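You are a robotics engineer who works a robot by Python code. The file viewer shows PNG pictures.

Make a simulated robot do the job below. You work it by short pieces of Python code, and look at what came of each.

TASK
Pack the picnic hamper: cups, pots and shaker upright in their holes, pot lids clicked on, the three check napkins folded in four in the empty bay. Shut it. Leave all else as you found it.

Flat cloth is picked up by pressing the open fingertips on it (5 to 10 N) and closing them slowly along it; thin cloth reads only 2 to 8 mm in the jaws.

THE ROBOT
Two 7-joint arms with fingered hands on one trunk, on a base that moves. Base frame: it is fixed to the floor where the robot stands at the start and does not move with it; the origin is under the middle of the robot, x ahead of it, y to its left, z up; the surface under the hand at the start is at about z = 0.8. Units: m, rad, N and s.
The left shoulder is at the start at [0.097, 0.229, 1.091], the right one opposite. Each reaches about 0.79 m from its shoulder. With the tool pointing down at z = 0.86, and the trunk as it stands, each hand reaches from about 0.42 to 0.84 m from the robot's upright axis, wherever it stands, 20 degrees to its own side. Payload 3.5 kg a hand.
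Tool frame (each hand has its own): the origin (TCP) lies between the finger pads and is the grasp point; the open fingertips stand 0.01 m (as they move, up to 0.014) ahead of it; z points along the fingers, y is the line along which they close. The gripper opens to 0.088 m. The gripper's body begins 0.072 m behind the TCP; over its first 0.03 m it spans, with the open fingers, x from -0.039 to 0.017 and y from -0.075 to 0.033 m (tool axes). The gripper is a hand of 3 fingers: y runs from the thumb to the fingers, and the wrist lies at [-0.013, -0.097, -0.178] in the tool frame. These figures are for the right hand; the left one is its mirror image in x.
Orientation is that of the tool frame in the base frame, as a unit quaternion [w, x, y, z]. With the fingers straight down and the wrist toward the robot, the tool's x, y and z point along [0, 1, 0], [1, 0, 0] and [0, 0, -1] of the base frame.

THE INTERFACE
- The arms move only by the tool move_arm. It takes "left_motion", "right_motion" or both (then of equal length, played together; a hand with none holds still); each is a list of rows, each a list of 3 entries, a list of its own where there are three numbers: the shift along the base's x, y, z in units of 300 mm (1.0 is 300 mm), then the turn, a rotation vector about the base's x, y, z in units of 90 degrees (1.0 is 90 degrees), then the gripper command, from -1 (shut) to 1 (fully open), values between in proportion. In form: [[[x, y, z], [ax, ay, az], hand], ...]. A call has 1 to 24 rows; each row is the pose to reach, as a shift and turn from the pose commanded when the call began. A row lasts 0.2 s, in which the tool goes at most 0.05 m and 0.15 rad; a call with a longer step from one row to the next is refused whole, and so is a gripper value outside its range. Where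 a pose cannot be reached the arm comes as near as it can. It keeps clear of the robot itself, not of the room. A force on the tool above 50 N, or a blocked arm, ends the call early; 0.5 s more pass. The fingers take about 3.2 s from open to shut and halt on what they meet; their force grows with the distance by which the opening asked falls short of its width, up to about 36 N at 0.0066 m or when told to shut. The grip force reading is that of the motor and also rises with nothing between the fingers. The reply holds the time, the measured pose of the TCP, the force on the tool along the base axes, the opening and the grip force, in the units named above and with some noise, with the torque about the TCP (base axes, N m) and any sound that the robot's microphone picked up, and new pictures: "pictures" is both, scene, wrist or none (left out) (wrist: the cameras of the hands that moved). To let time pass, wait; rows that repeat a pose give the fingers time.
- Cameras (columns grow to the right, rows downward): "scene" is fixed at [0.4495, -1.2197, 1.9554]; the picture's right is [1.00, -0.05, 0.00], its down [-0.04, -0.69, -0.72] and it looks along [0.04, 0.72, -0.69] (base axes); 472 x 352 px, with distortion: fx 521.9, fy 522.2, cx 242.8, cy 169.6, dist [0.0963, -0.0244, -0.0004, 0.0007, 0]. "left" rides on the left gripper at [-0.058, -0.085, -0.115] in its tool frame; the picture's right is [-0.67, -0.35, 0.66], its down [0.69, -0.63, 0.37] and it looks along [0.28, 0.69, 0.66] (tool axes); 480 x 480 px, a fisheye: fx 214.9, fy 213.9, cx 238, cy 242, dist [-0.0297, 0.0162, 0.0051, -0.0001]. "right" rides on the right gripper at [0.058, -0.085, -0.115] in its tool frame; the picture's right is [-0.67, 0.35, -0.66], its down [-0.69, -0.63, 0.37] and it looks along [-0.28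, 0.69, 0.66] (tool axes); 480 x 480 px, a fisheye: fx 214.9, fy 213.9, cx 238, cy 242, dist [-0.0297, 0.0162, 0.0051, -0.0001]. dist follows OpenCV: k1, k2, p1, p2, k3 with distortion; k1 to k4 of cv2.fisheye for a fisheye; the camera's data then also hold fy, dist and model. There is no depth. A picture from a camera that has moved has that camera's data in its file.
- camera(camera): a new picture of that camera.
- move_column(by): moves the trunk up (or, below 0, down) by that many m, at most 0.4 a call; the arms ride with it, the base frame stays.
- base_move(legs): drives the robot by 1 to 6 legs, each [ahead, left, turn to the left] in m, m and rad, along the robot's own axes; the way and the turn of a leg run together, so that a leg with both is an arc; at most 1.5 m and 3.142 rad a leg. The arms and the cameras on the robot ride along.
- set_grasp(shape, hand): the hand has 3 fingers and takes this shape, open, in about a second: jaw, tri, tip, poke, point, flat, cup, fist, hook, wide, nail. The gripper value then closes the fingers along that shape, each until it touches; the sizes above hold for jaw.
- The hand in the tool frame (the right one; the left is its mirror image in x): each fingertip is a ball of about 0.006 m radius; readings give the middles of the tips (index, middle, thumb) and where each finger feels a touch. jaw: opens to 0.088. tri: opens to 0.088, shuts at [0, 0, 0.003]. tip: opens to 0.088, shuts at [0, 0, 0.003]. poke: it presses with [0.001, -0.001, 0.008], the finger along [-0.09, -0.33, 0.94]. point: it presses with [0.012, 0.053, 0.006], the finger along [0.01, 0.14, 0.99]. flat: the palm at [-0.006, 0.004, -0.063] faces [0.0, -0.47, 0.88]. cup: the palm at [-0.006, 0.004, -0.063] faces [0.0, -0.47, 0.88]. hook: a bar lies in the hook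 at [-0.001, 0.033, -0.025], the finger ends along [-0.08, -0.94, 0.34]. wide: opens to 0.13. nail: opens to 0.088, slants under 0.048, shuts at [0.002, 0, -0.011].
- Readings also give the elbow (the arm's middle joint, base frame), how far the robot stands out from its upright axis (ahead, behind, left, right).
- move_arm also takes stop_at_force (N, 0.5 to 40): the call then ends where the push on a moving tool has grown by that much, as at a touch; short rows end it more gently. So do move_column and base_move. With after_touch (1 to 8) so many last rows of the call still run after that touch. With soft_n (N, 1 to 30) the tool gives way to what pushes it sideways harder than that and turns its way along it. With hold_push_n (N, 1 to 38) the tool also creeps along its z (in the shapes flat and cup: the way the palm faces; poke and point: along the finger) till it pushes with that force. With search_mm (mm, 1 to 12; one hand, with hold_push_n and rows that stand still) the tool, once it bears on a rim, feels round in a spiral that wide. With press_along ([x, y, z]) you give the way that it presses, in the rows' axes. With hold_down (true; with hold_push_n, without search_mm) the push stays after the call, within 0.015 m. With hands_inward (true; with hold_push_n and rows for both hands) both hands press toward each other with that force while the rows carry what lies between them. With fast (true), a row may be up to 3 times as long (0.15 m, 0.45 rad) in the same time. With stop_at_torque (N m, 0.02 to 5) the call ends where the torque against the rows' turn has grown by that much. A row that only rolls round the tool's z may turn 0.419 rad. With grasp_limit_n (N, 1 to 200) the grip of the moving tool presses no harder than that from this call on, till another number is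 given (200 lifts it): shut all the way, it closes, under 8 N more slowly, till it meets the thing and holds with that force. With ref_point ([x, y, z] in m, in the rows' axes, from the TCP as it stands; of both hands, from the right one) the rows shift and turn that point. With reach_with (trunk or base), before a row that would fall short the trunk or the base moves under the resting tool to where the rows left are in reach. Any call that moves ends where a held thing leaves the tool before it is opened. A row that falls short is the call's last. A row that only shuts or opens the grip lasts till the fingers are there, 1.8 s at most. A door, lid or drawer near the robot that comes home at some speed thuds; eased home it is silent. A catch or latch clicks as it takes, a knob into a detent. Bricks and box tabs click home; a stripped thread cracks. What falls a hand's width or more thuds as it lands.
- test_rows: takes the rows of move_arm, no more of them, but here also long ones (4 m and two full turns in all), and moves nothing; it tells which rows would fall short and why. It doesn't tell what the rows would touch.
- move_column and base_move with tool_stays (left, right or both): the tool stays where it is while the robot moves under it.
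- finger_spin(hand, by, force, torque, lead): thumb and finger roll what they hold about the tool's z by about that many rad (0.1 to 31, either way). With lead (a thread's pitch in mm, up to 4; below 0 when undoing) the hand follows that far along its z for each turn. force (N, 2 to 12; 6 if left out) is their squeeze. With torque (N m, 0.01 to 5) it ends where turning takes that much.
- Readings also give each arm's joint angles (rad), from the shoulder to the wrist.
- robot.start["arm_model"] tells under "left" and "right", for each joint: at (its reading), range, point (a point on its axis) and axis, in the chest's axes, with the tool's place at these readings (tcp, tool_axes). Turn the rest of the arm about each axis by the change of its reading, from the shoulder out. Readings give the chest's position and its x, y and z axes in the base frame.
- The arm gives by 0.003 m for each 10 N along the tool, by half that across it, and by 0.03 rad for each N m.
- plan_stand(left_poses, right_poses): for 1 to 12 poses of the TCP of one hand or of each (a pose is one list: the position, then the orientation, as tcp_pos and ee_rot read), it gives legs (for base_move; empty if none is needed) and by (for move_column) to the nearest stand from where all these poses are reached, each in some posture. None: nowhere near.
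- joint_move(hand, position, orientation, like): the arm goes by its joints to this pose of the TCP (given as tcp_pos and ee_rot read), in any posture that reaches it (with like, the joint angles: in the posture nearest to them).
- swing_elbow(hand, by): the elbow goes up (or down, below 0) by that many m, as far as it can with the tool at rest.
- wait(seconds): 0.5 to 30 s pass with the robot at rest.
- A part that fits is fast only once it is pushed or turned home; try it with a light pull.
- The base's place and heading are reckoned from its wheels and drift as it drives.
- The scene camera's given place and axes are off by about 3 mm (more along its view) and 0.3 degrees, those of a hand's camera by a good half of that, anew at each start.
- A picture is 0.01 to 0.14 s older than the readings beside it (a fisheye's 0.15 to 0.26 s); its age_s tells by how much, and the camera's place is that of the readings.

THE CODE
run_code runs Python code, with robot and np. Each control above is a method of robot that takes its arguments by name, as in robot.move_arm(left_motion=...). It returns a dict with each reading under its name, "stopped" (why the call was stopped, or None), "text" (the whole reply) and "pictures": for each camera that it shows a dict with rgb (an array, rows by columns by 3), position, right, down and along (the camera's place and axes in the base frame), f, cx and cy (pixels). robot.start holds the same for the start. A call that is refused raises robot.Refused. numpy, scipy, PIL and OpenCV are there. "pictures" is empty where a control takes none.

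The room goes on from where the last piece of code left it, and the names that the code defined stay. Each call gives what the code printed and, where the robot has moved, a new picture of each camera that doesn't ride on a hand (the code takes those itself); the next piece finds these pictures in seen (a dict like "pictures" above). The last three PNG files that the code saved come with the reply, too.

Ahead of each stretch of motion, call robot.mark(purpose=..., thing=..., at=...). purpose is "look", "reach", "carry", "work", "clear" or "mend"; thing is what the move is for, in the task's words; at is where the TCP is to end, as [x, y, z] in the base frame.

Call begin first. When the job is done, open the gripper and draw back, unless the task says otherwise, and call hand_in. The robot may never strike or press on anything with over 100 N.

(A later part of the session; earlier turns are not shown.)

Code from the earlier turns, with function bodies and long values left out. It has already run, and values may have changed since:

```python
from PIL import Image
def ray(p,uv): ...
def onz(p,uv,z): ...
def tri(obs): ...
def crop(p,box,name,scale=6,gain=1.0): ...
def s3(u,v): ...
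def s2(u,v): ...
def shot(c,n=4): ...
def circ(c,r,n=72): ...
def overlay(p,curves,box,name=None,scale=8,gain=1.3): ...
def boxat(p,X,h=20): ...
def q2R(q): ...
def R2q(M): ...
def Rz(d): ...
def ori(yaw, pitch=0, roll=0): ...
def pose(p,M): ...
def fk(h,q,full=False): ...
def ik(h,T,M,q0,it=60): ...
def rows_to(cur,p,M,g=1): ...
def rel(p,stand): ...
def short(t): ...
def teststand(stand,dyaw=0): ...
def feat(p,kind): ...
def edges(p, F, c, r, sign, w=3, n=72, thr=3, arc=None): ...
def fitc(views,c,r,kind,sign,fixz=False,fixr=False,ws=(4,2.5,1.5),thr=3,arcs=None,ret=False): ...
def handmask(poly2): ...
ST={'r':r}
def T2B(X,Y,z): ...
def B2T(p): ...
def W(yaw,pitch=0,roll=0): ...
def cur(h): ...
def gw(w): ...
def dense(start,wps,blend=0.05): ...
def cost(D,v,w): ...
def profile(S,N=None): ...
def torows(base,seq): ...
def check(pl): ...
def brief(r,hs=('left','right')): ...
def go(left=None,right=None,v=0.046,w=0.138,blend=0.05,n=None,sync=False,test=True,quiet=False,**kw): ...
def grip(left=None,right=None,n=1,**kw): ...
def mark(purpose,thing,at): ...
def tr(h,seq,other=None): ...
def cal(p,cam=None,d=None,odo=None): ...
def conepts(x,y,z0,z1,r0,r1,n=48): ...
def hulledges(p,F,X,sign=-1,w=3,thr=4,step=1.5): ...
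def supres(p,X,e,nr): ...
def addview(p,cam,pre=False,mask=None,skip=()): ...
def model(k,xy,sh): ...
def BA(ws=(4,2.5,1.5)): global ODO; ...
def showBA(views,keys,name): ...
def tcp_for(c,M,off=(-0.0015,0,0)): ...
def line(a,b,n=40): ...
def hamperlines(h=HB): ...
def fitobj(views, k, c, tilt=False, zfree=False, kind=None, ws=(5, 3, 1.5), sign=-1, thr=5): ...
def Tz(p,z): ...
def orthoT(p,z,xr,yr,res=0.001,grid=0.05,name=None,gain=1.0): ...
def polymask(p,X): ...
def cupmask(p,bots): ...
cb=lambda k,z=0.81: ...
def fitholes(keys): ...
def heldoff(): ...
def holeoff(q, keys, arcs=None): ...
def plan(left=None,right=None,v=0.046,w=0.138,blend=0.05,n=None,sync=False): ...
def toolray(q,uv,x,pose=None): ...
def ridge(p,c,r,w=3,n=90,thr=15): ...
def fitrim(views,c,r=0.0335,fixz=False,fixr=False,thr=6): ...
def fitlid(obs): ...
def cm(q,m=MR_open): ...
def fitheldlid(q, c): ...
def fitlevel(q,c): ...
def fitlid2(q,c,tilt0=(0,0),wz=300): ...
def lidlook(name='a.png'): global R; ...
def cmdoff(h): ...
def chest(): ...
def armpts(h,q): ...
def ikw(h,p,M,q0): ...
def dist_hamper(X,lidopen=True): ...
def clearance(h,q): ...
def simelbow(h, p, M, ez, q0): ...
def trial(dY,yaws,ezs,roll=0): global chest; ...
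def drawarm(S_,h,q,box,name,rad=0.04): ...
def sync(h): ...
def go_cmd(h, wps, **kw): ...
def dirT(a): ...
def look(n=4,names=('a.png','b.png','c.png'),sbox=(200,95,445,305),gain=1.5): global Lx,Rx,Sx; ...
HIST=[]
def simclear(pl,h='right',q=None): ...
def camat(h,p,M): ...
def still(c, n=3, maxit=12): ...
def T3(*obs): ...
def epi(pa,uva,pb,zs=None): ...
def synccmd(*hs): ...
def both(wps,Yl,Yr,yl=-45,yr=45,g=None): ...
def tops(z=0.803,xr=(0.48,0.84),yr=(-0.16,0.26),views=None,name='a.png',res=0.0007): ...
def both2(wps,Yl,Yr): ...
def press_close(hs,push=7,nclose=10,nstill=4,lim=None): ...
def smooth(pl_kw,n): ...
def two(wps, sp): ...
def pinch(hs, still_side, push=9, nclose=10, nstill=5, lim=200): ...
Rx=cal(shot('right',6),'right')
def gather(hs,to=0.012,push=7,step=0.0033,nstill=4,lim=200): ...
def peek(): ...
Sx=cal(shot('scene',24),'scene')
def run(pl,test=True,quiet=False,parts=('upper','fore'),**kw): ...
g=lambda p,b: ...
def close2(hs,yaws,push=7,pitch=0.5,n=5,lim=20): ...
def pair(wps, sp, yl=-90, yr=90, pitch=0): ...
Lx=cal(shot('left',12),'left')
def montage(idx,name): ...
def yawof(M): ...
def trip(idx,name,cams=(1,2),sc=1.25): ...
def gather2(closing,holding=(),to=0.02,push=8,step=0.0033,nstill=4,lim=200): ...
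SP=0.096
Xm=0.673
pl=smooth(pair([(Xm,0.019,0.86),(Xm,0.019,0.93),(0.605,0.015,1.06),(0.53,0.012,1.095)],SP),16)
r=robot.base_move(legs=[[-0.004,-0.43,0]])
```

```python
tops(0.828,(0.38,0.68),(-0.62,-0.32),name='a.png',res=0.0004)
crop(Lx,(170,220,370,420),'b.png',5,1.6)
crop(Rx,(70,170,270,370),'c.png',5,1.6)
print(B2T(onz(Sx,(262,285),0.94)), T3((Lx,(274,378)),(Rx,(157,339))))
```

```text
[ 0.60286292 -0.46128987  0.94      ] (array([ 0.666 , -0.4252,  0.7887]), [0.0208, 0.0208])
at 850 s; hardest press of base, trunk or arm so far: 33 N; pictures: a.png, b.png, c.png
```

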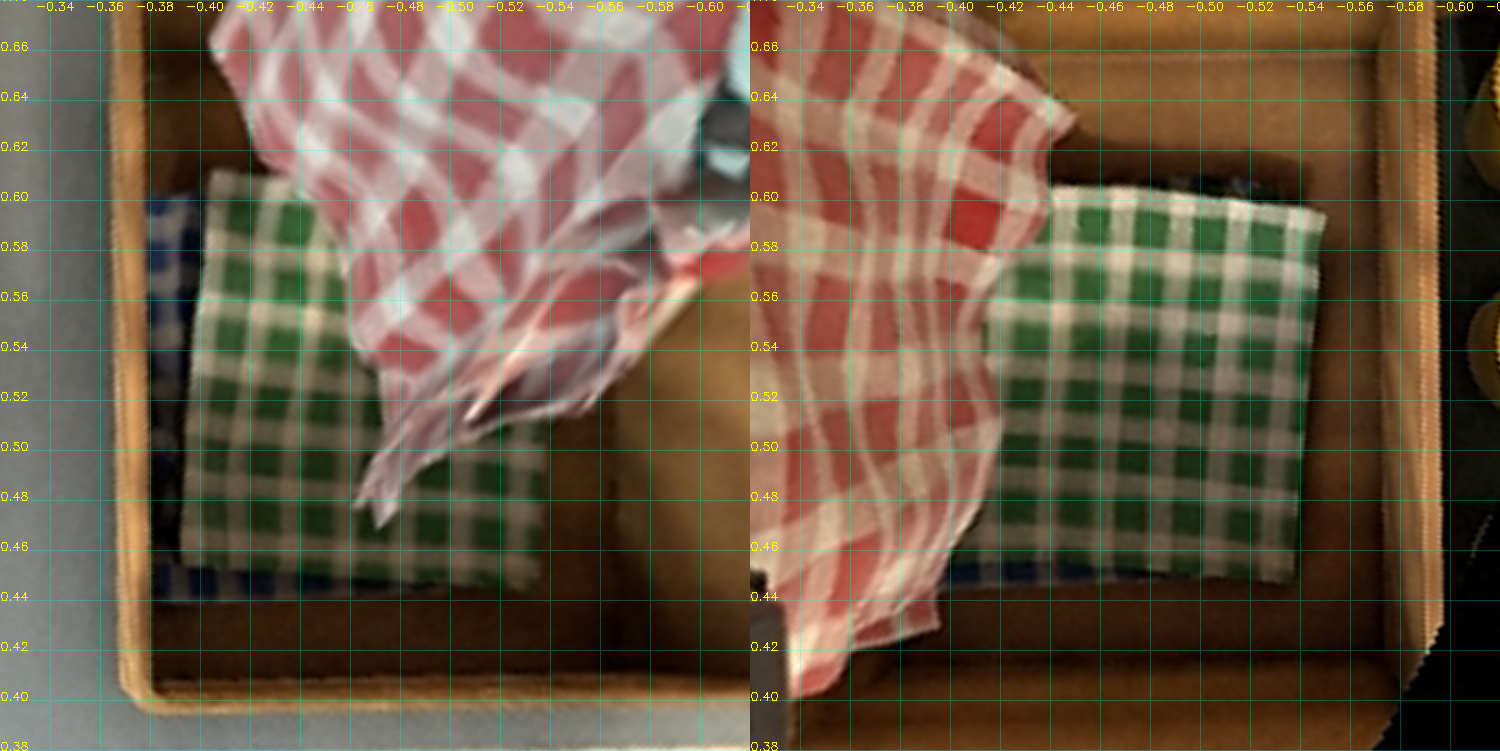

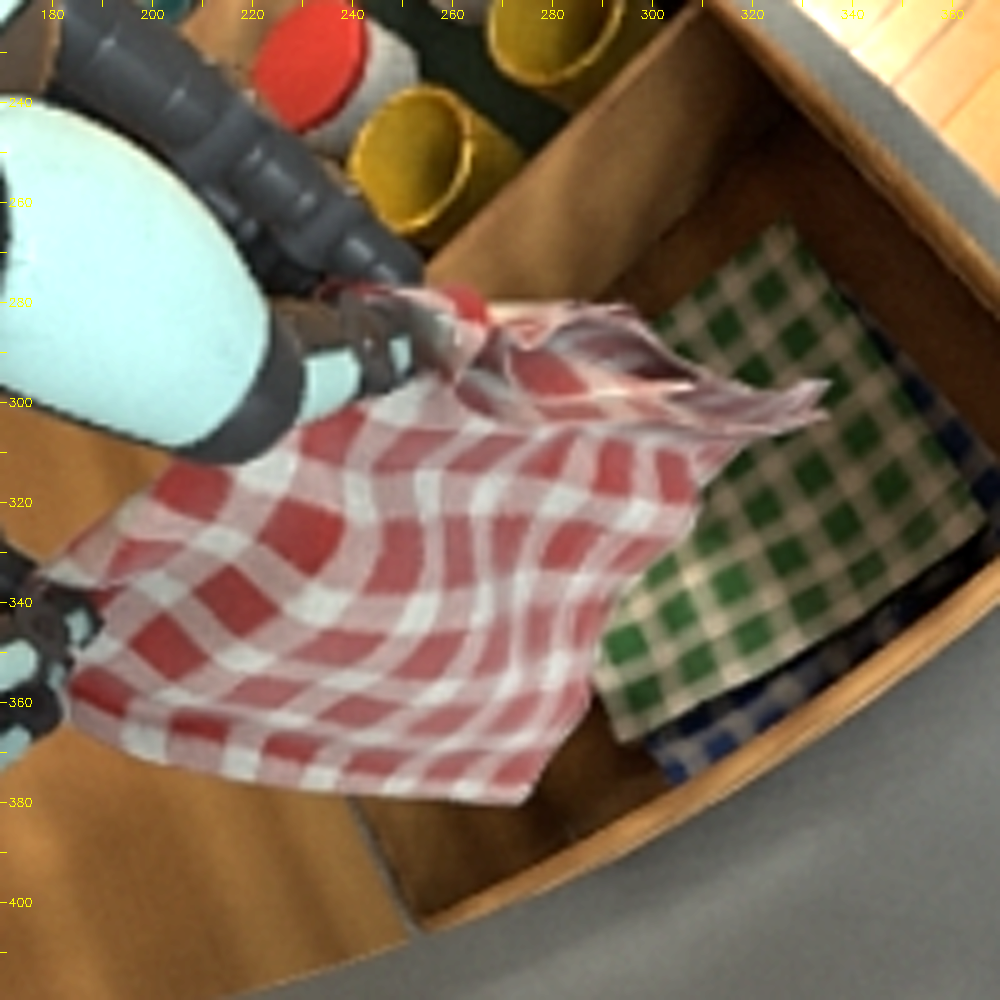

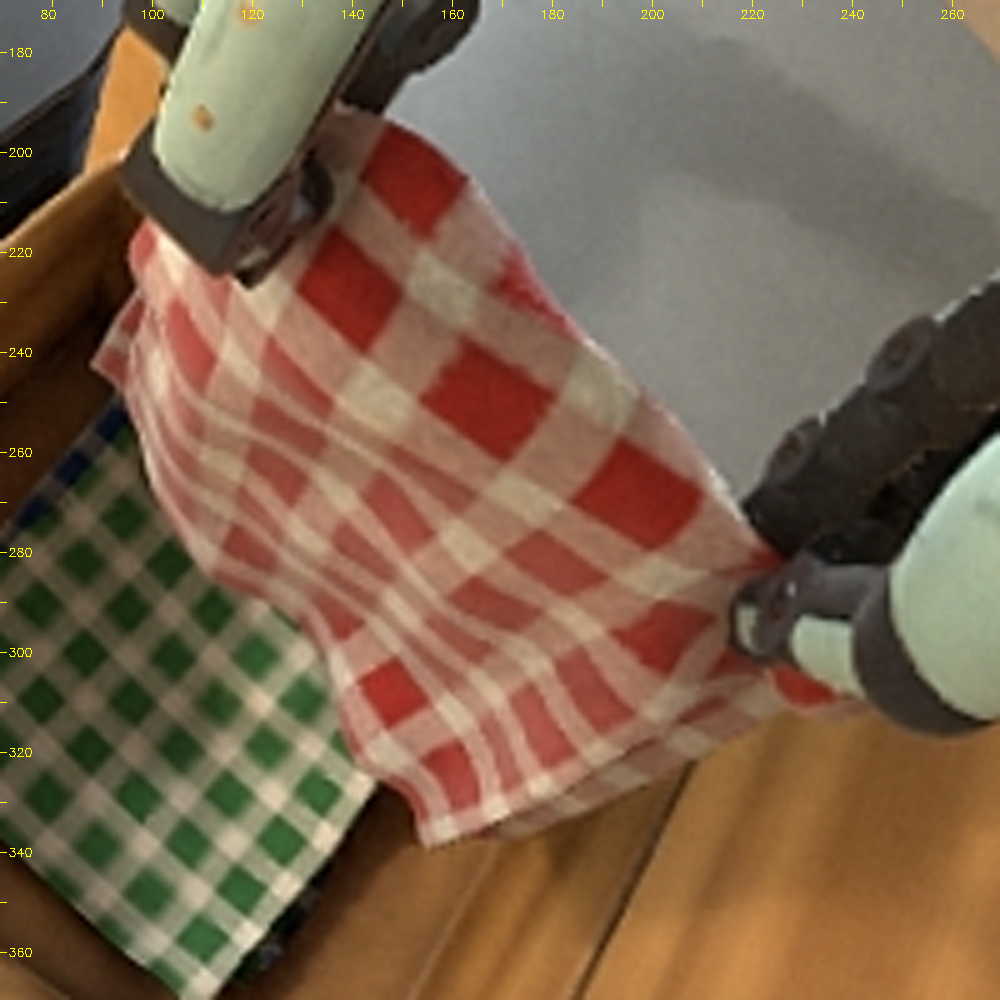

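```python
print('near',T3((Lx,(335.5,296)),(Rx,(88,243))), T3((Lx,(335,303)),(Rx,(88,243))))
print('far -Y',T3((Sx,(261.5,285)),(Rx,(155,339))))
for z in (0.93,0.94,0.95,0.96): print(z,B2T(onz(Lx,(274,380),z)).round(3),B2T(onz(Rx,(155,339),z)).round(3), B2T(onz(Lx,(335,300),z)).round(3),B2T(onz(Rx,(88,243),z)).round(3))
# green lay history
for S_,L_,R_,r_ in HIST:
    t=r_['time']
    pl_=B2T(np.array(r_['left_tcp_pos'])); pr_=B2T(np.array(r_['right_tcp_pos']))
    if pl_[1]<-0.3 and abs(pl_[1]-pr_[1])<0.02: print(round(t),pl_.round(3),pr_.round(3),r_['left_width'])
```

```text
near (array([ 0.4564, -0.4341,  0.9451]), [0.0012, 0.0012]) (array([ 0.4591, -0.4307,  0.9411]), [0.0031, 0.0031])
far -Y (array([ 0.5997, -0.4704,  0.9504]), [0.0029, 0.0029])
0.93 [ 0.598 -0.39   0.93 ] [ 0.603 -0.468  0.93 ] [ 0.461 -0.436  0.93 ] [ 0.454 -0.429  0.93 ]
0.94 [ 0.592 -0.389  0.94 ] [ 0.6  -0.47  0.94] [ 0.46  -0.433  0.94 ] [ 0.456 -0.432  0.94 ]
0.95 [ 0.586 -0.387  0.95 ] [ 0.597 -0.472  0.95 ] [ 0.458 -0.43   0.95 ] [ 0.459 -0.435  0.95 ]
0.96 [ 0.58  -0.386  0.96 ] [ 0.594 -0.474  0.96 ] [ 0.457 -0.427  0.96 ] [ 0.461 -0.438  0.96 ]
572 [ 0.485 -0.412  1.095] [ 0.581 -0.411  1.095] 0.0046
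578 [ 0.487 -0.48   0.925] [ 0.584 -0.48   0.925] 0.0046
583 [ 0.481 -0.433  0.866] [ 0.579 -0.433  0.866] 0.0227
720 [ 0.488 -0.414  1.096] [ 0.585 -0.415  1.096] 0.0053
732 [ 0.488 -0.478  0.929] [ 0.586 -0.478  0.93 ] 0.0053
740 [ 0.485 -0.439  0.875] [ 0.583 -0.439  0.874] 0.0234
848 [ 0.482 -0.436  1.096] [ 0.577 -0.435  1.095] 0.0018
at 850 s; hardest press of base, trunk or arm so far: 33 N; pictures: none, as the robot has not moved
```

```python
H={round(h[3]['time']):h for h in HIST}
ims=[]
for t in (720,732):
    S_,L_,R_,_=H[t]
    crop(L_,(150,220,400,470),'t1.png',3,1.6); crop(R_,(50,150,300,400),'t2.png',3,1.6)
    ims.append(np.hstack([np.array(Image.open('t1.png')),np.array(Image.open('t2.png'))]))
Image.fromarray(np.vstack(ims)).save('a.png')
```

```text
at 850 s; hardest press of base, trunk or arm so far: 33 N; pictures: t1.png, t2.png, a.png
```

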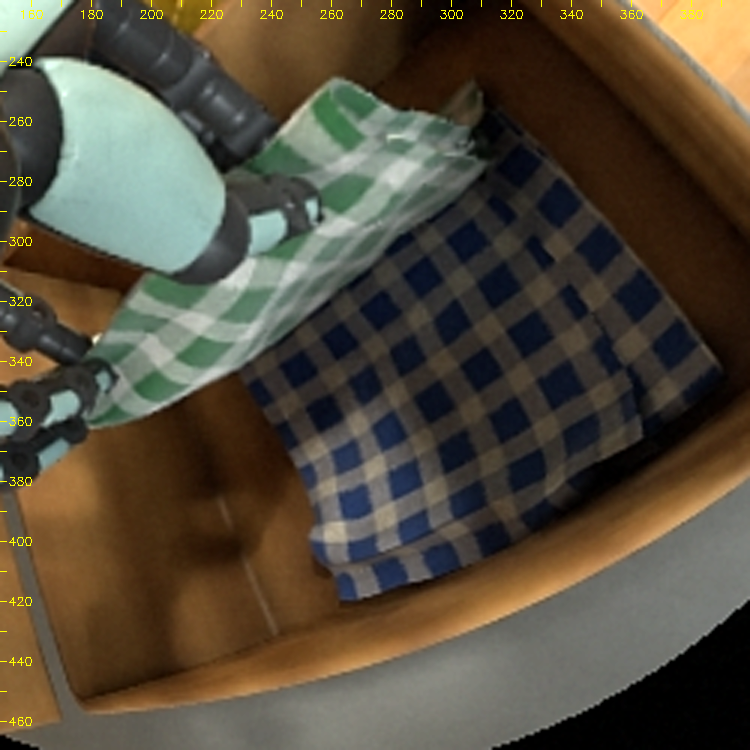

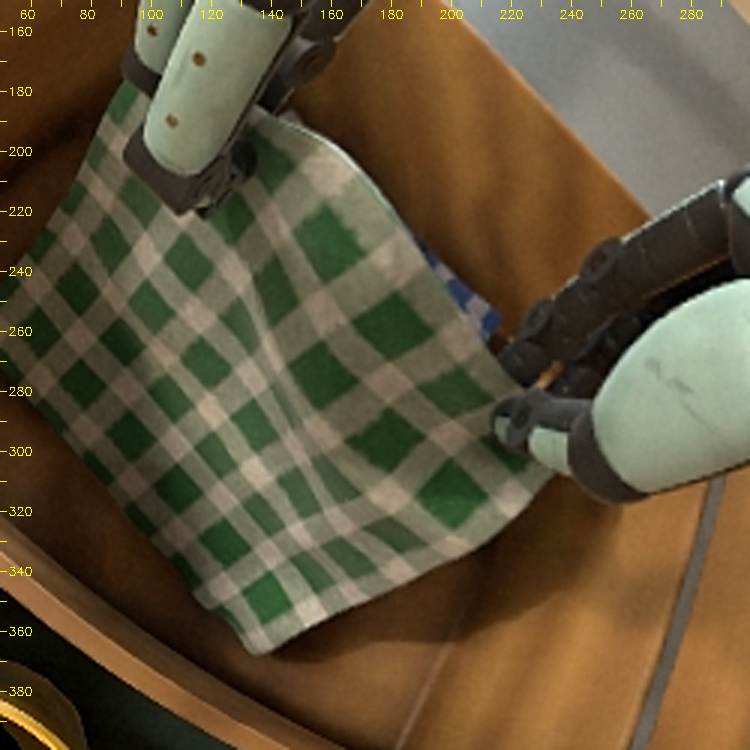

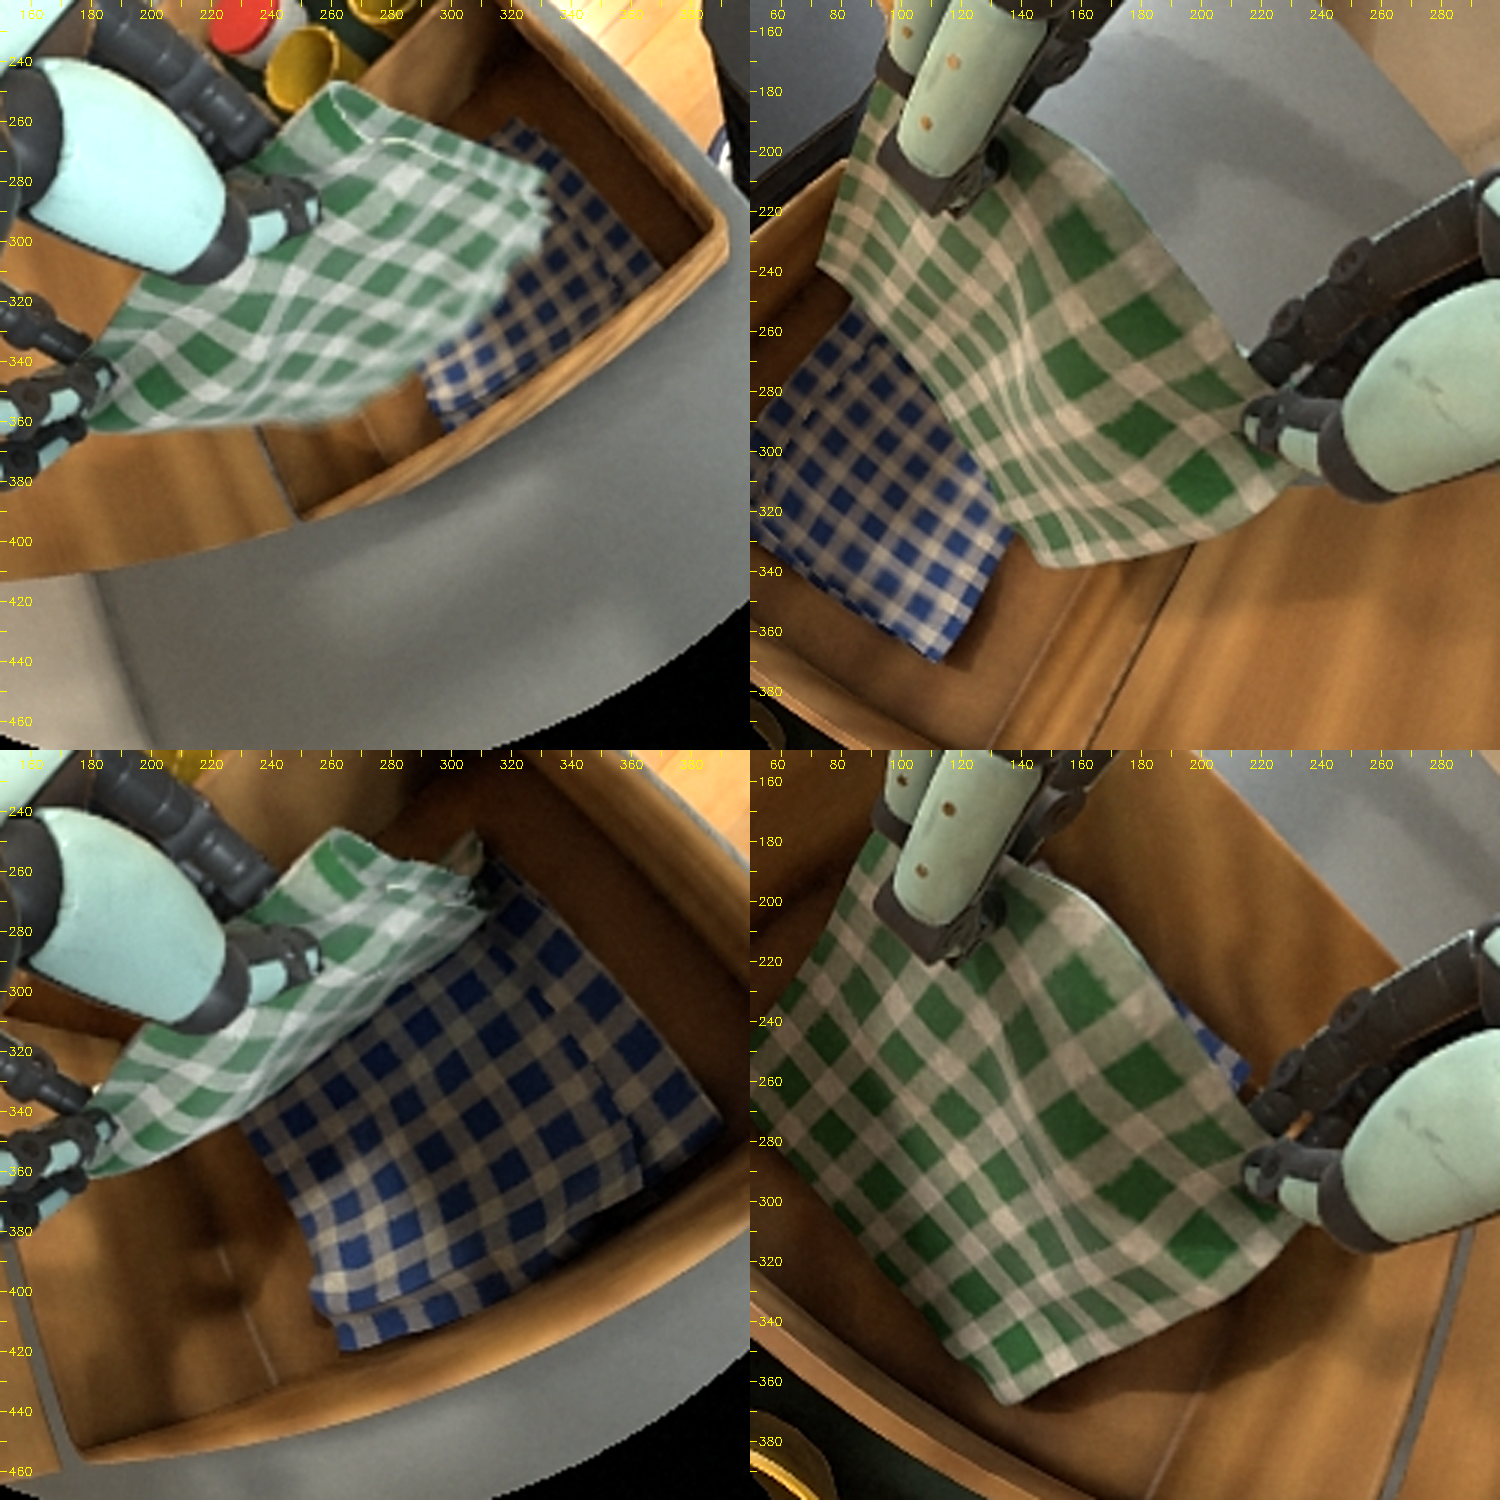

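```python
XM=0.531
mark('carry','red check napkin',T2B(XM-SP/2,-0.583,0.978))
pl=smooth(pair([(XM,-0.475,1.058),(XM,-0.515,1.02),(XM,-0.56,0.993),(XM,-0.583,0.979)],SP),11)
r=run(pl)
look(4,names=(None,None,None))
crop(Lx,(150,200,400,450),'a.png',4,1.7); crop(Rx,(40,150,290,400),'b.png',4,1.7)
```

```text
t=852.6 stopped=None
 left p=[ 0.3925 -0.6501  0.9785] T=[ 0.4833 -0.5858  0.9785] F=[ 2.8 -0.5  1.7] w=0.0018 gf=20.3 elbowT=[ 0.5  -0.2   1.19] q=[ 2.18  0.4  -1.4   1.67  2.07 -0.94  0.42]
 right p=[ 0.4868 -0.664   0.9787] T=[ 0.5786 -0.5858  0.9787] F=[-2.  -1.1  1.3] w=0.0000 gf=20.1 elbowT=[ 0.38 -0.88  1.12] q=[ 1.5   1.49 -0.97  1.95  2.63 -1.42 -0.36]
  left joints allow a turn about the tool's z of: [1.222, -1.222]
  right joints allow a turn about the tool's z of: [1.396, -0.349]
  hardest press of base, trunk or arm so far: 33 N
  stops so far: 1
at 853 s; hardest press of base, trunk or arm so far: 33 N; pictures: scene, a.png, b.png
```

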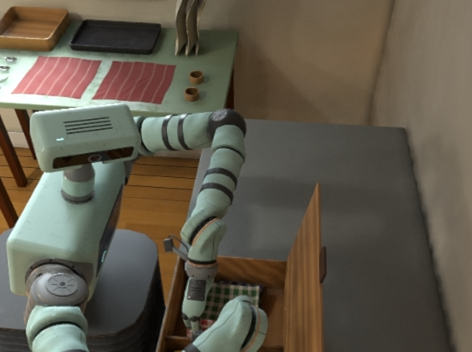

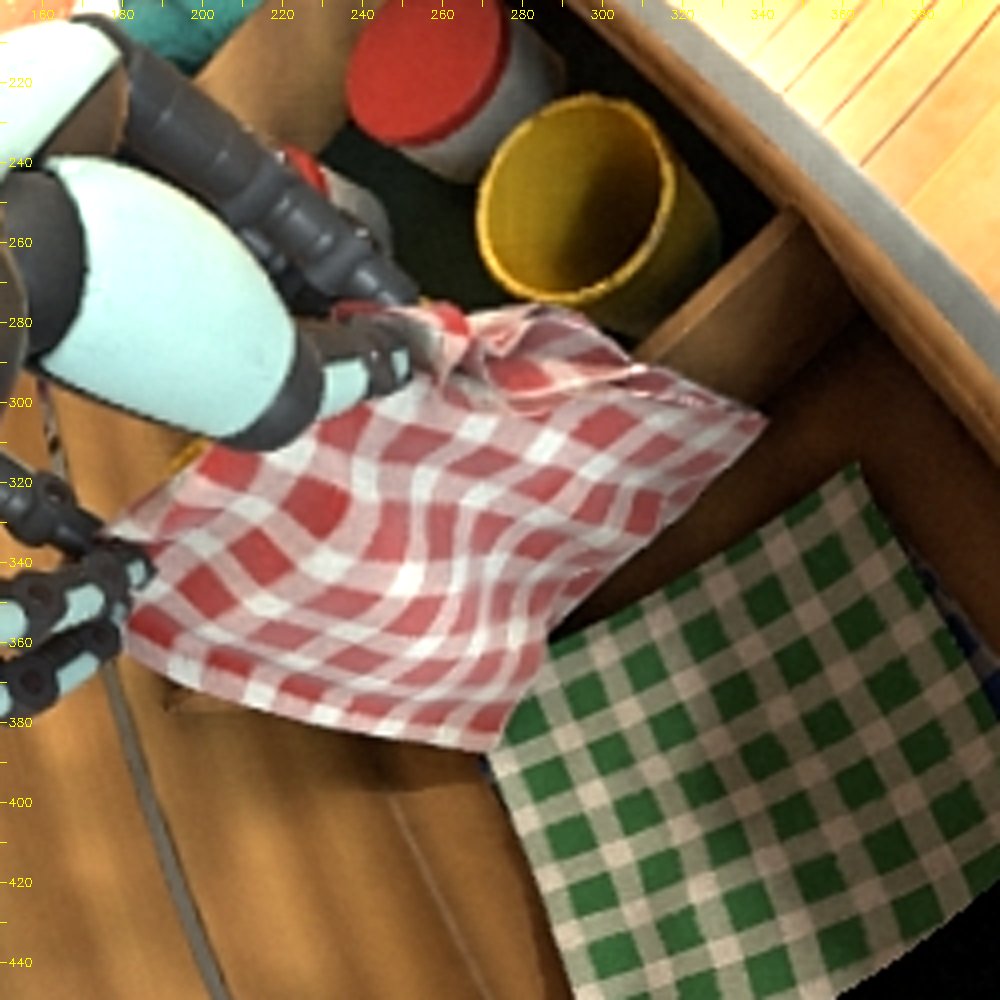

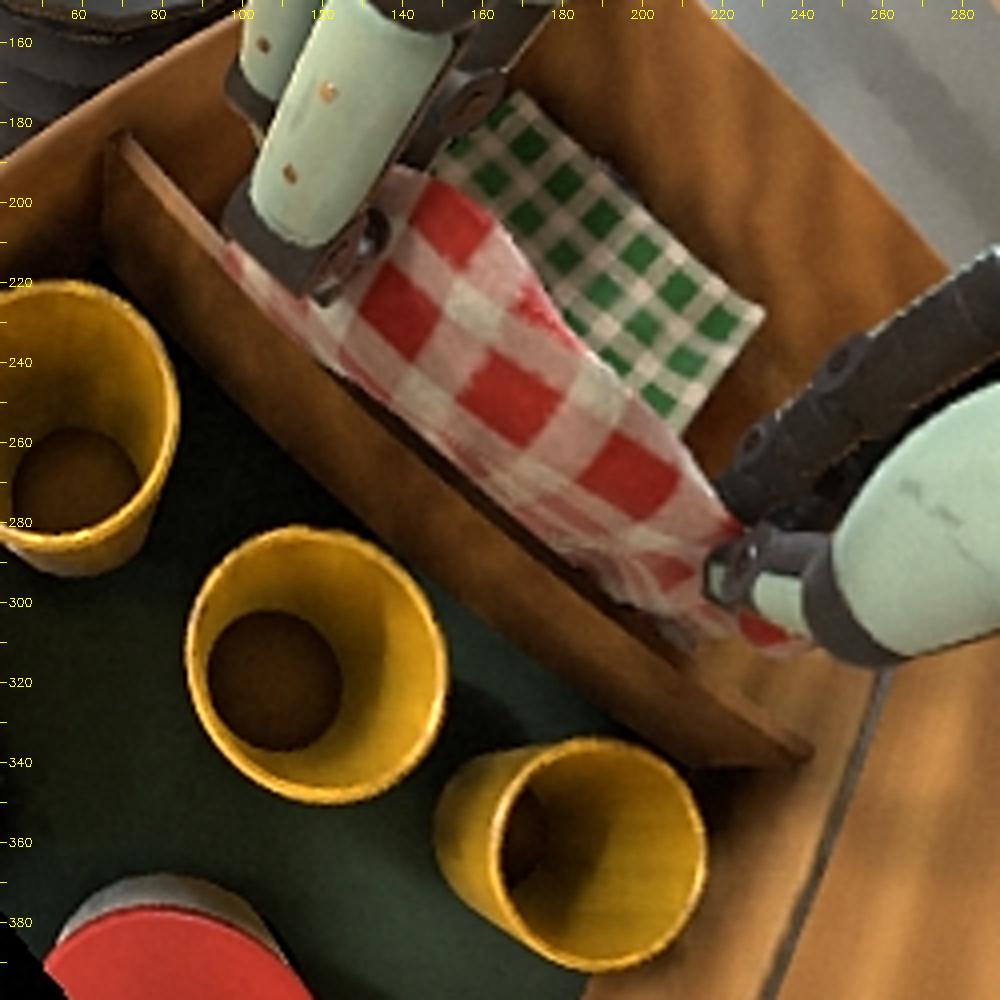

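```python
for z in (0.825,0.83,0.835,0.84,0.85): print(z,B2T(onz(Lx,(273,387),z)).round(3),B2T(onz(Lx,(341,305),z)).round(3),B2T(onz(Lx,(286,360),z)).round(3),'green corner',B2T(onz(Lx,(362,315),z)).round(3))
print('green far +Y corner',T3((Rx,(231,228)),(HIST[-2][1],(294,367))))
print('green near -Y corner',T3((Lx,(362,315)),(HIST[-2][1],(326,263))))
crop(Lx,(240,330,330,420),'a.png',10,2.0)
```

```text
0.825 [ 0.598 -0.526  0.825] [ 0.458 -0.569  0.825] [ 0.56  -0.552  0.825] green corner [ 0.444 -0.541  0.825]
0.83 [ 0.595 -0.526  0.83 ] [ 0.457 -0.568  0.83 ] [ 0.558 -0.551  0.83 ] green corner [ 0.444 -0.541  0.83 ]
0.835 [ 0.591 -0.525  0.835] [ 0.456 -0.567  0.835] [ 0.555 -0.55   0.835] green corner [ 0.443 -0.54   0.835]
0.84 [ 0.588 -0.525  0.84 ] [ 0.456 -0.566  0.84 ] [ 0.553 -0.549  0.84 ] green corner [ 0.443 -0.539  0.84 ]
0.85 [ 0.582 -0.524  0.85 ] [ 0.454 -0.563  0.85 ] [ 0.547 -0.547  0.85 ] green corner [ 0.442 -0.538  0.85 ]
green far +Y corner (array([ 0.6001, -0.4028,  0.8524]), [0.0018, 0.0018])
green near -Y corner (array([ 0.4453, -0.5436,  0.8098]), [0.0001, 0.0001])
at 853 s; hardest press of base, trunk or arm so far: 33 N; pictures: a.png
```

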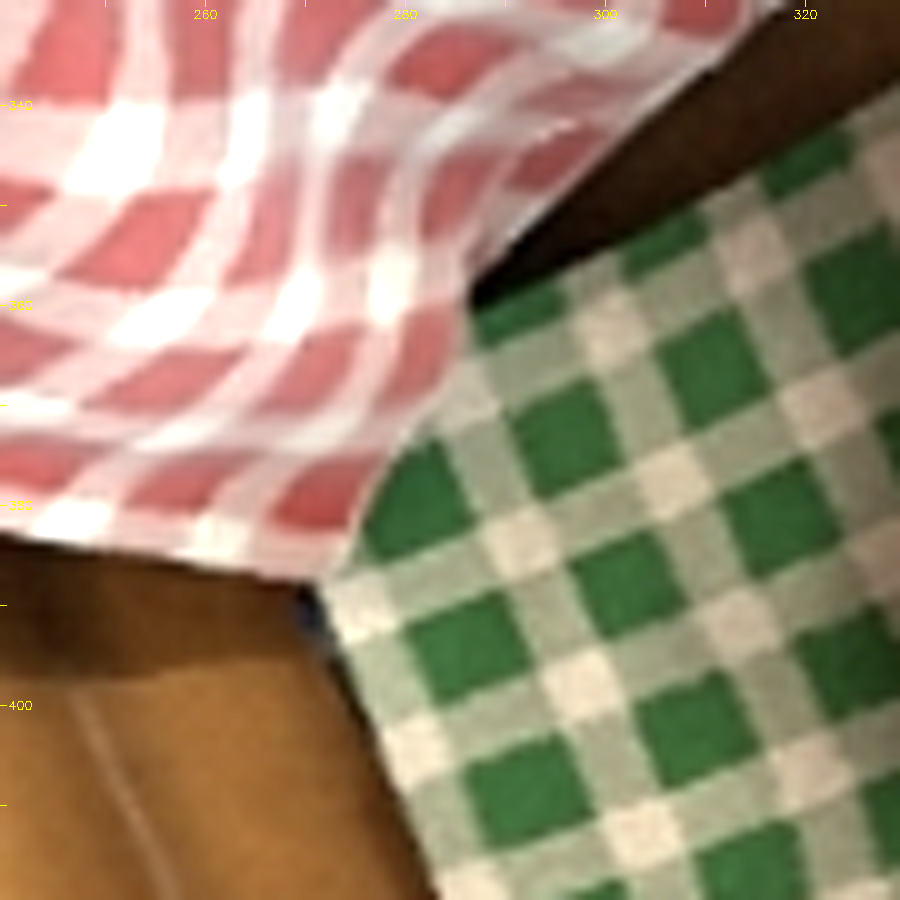

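```python
mark('carry','red check napkin',T2B(XM-SP/2,-0.482,0.942))
pl=smooth(pair([(XM,-0.58,0.966),(XM,-0.55,0.961),(XM,-0.515,0.956),(XM,-0.482,0.942)],SP),8)
r=run(pl)
look(4,names=(None,None,None))
crop(Lx,(150,200,400,450),'a.png',4,1.7); crop(Rx,(40,150,290,400),'b.png',4,1.7)
```

```text
t=854.6 stopped=None
 left p=[ 0.4077 -0.5468  0.9425] T=[ 0.4832 -0.4814  0.9425] F=[2.8 0.9 2.1] w=0.0018 gf=19.8 elbowT=[ 0.5  -0.1   1.17] q=[ 2.04  0.72 -1.44  2.04  1.91 -0.86  0.44]
 right p=[ 0.5022 -0.5606  0.942 ] T=[ 0.5787 -0.4812  0.942 ] F=[-2.5 -0.8 -0.4] w=0.0000 gf=20.2 elbowT=[ 0.45 -0.83  1.1 ] q=[ 1.57  1.21 -1.08  1.99  2.31 -1.24 -0.14]
  left joints allow a turn about the tool's z of: [1.396, -2.094]
  right joints allow a turn about the tool's z of: [1.396, -0.873]
  hardest press of base, trunk or arm so far: 33 N
  stops so far: 1
at 855 s; hardest press of base, trunk or arm so far: 33 N; pictures: scene, a.png, b.png
```

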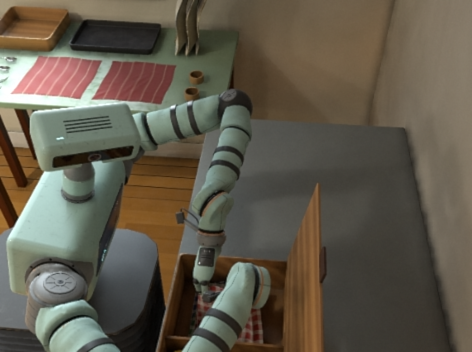

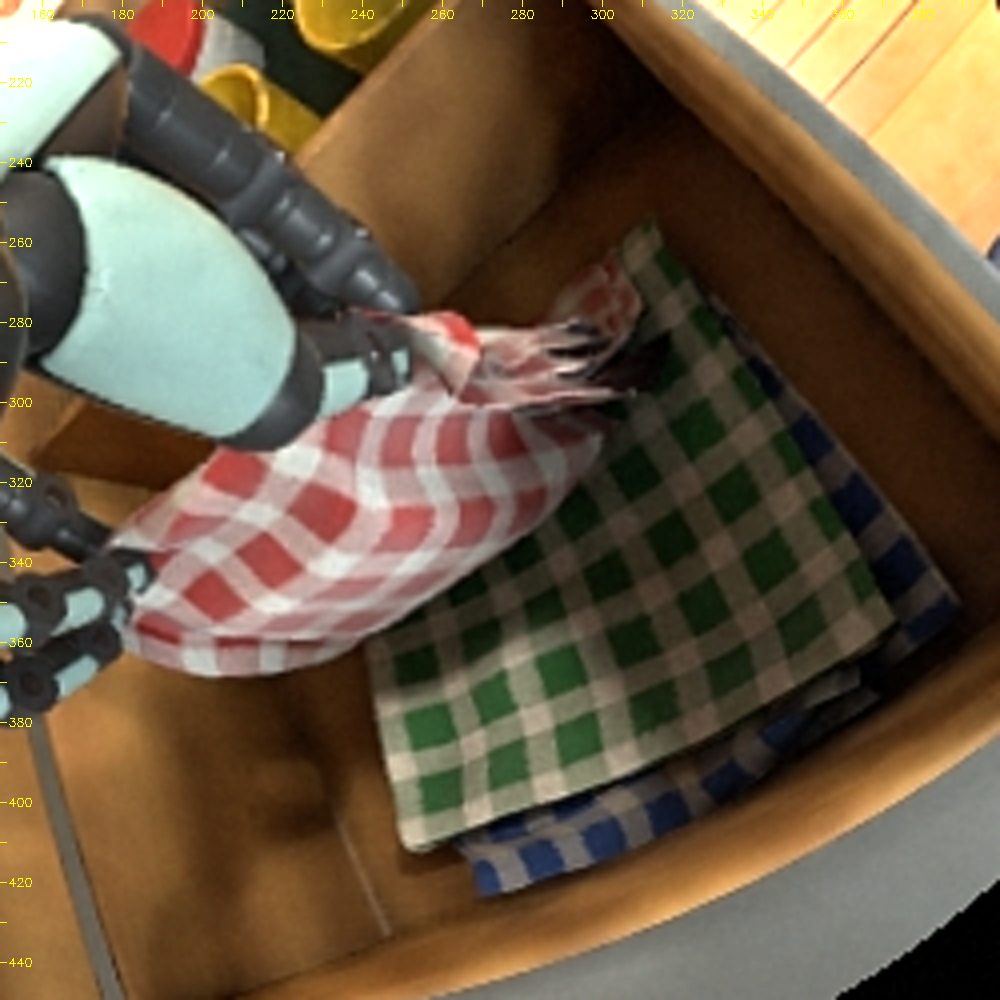

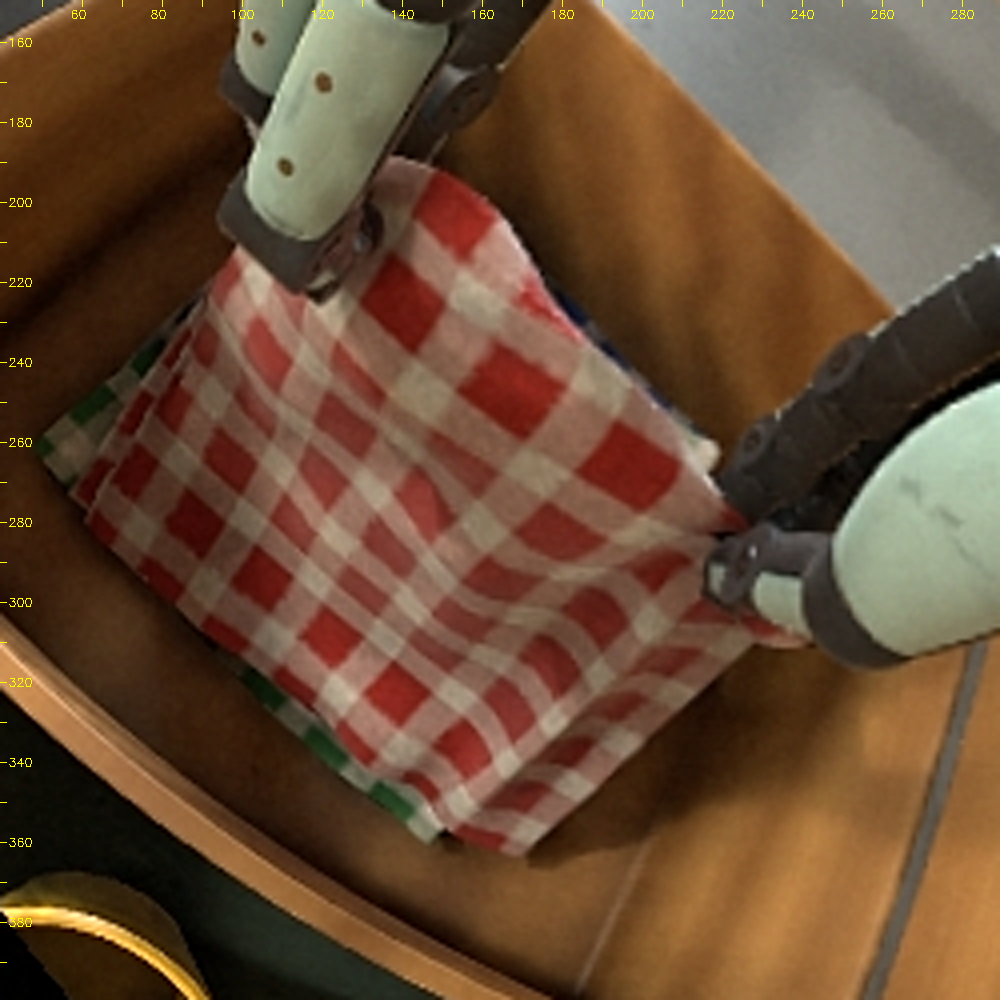

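```python
crop(Lx,(255,245,345,335),'a.png',11,2.6); crop(Rx,(40,210,130,300),'b.png',11,2.2)
for uv in [(308,299),(303,265),(316,286)]: print(uv,[B2T(onz(Lx,uv,z)).round(3) for z in (0.82,0.85)])
for uv in [(58,273),(62,281),(170,363),(150,356)]: print(uv,[B2T(onz(Rx,uv,z)).round(3) for z in (0.82,0.835)])
```

```text
(308, 299) [array([ 0.481, -0.491,  0.82 ]), array([ 0.474, -0.479,  0.85 ])]
(303, 265) [array([ 0.462, -0.531,  0.82 ]), array([ 0.457, -0.514,  0.85 ])]
(316, 286) [array([ 0.464, -0.497,  0.82 ]), array([ 0.459, -0.484,  0.85 ])]
(58, 273) [array([ 0.464, -0.536,  0.82 ]), array([ 0.468, -0.538,  0.835])]
(62, 281) [array([ 0.473, -0.539,  0.82 ]), array([ 0.476, -0.541,  0.835])]
(170, 363) [array([ 0.622, -0.535,  0.82 ]), array([ 0.616, -0.537,  0.835])]
(150, 356) [array([ 0.597, -0.541,  0.82 ]), array([ 0.592, -0.542,  0.835])]
at 855 s; hardest press of base, trunk or arm so far: 33 N; pictures: a.png, b.png
```

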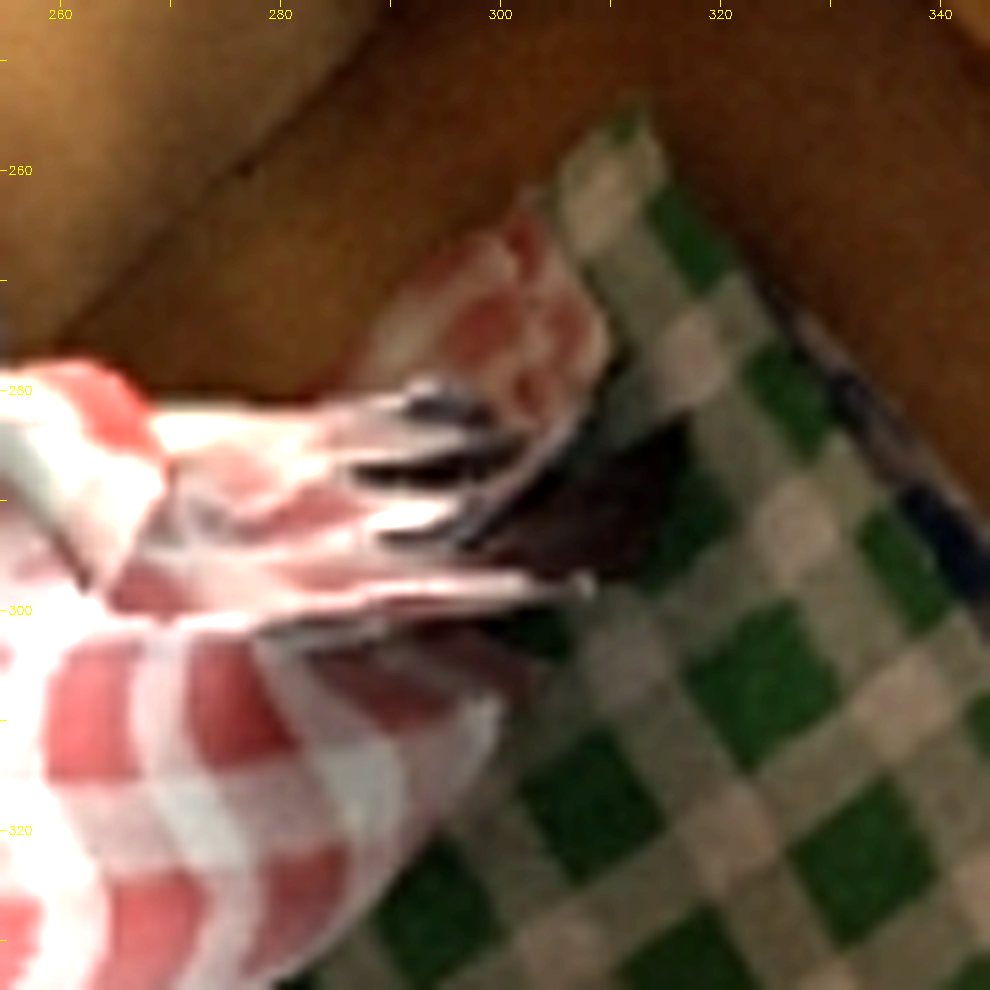

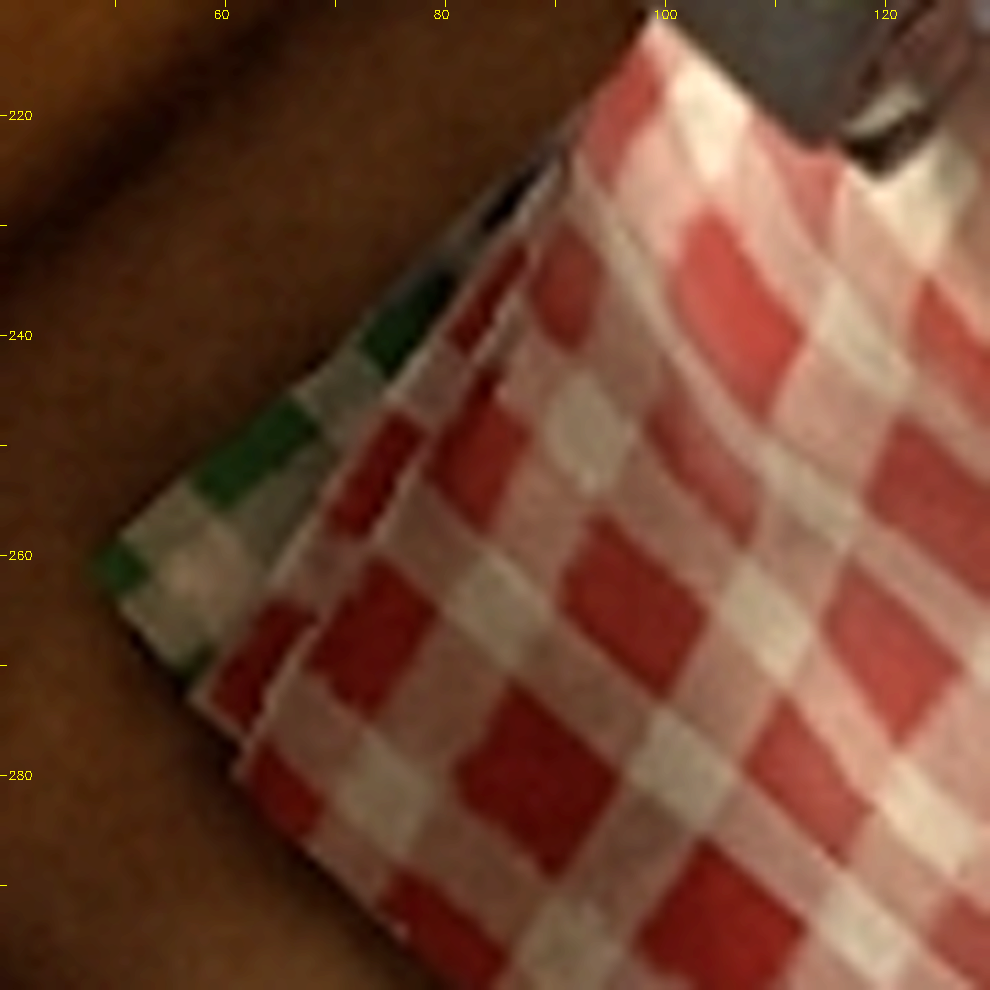

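```python
mark('mend','red check napkin',T2B(0.487,-0.548,0.974))
pl=smooth(dict(left=[(T2B(0.485,-0.50,0.958),W(-90)),(T2B(0.487,-0.525,0.97),W(-90)),(T2B(0.487,-0.548,0.974),W(-90))],
 right=[(T2B(0.579,-0.498,0.946),W(90)),(T2B(0.579,-0.52,0.948),W(90)),(T2B(0.579,-0.54,0.949),W(90))]),6)
r=run(pl)
look(4,names=(None,None,None))
crop(Lx,(150,200,400,450),'a.png',4,1.9); crop(Rx,(40,150,290,400),'b.png',4,1.7)
```

```text
t=856.3 stopped=None
 left p=[ 0.4017 -0.613   0.9732] T=[ 0.4869 -0.5477  0.9732] F=[3.6 1.  0. ] w=0.0018 gf=20.0 elbowT=[ 0.5  -0.17  1.18] q=[ 2.13  0.52 -1.4   1.8   2.04 -0.94  0.42]
 right p=[ 0.4941 -0.6195  0.9498] T=[ 0.5793 -0.5407  0.9498] F=[-3.   0.3  1.1] w=0.0000 gf=19.5 elbowT=[ 0.41 -0.86  1.1 ] q=[ 1.5   1.37 -1.01  1.99  2.46 -1.31 -0.28]
  left joints allow a turn about the tool's z of: [1.222, -1.396]
  right joints allow a turn about the tool's z of: [1.396, -0.698]
  hardest press of base, trunk or arm so far: 33 N
  stops so far: 1
at 857 s; hardest press of base, trunk or arm so far: 33 N; pictures: scene, a.png, b.png
```

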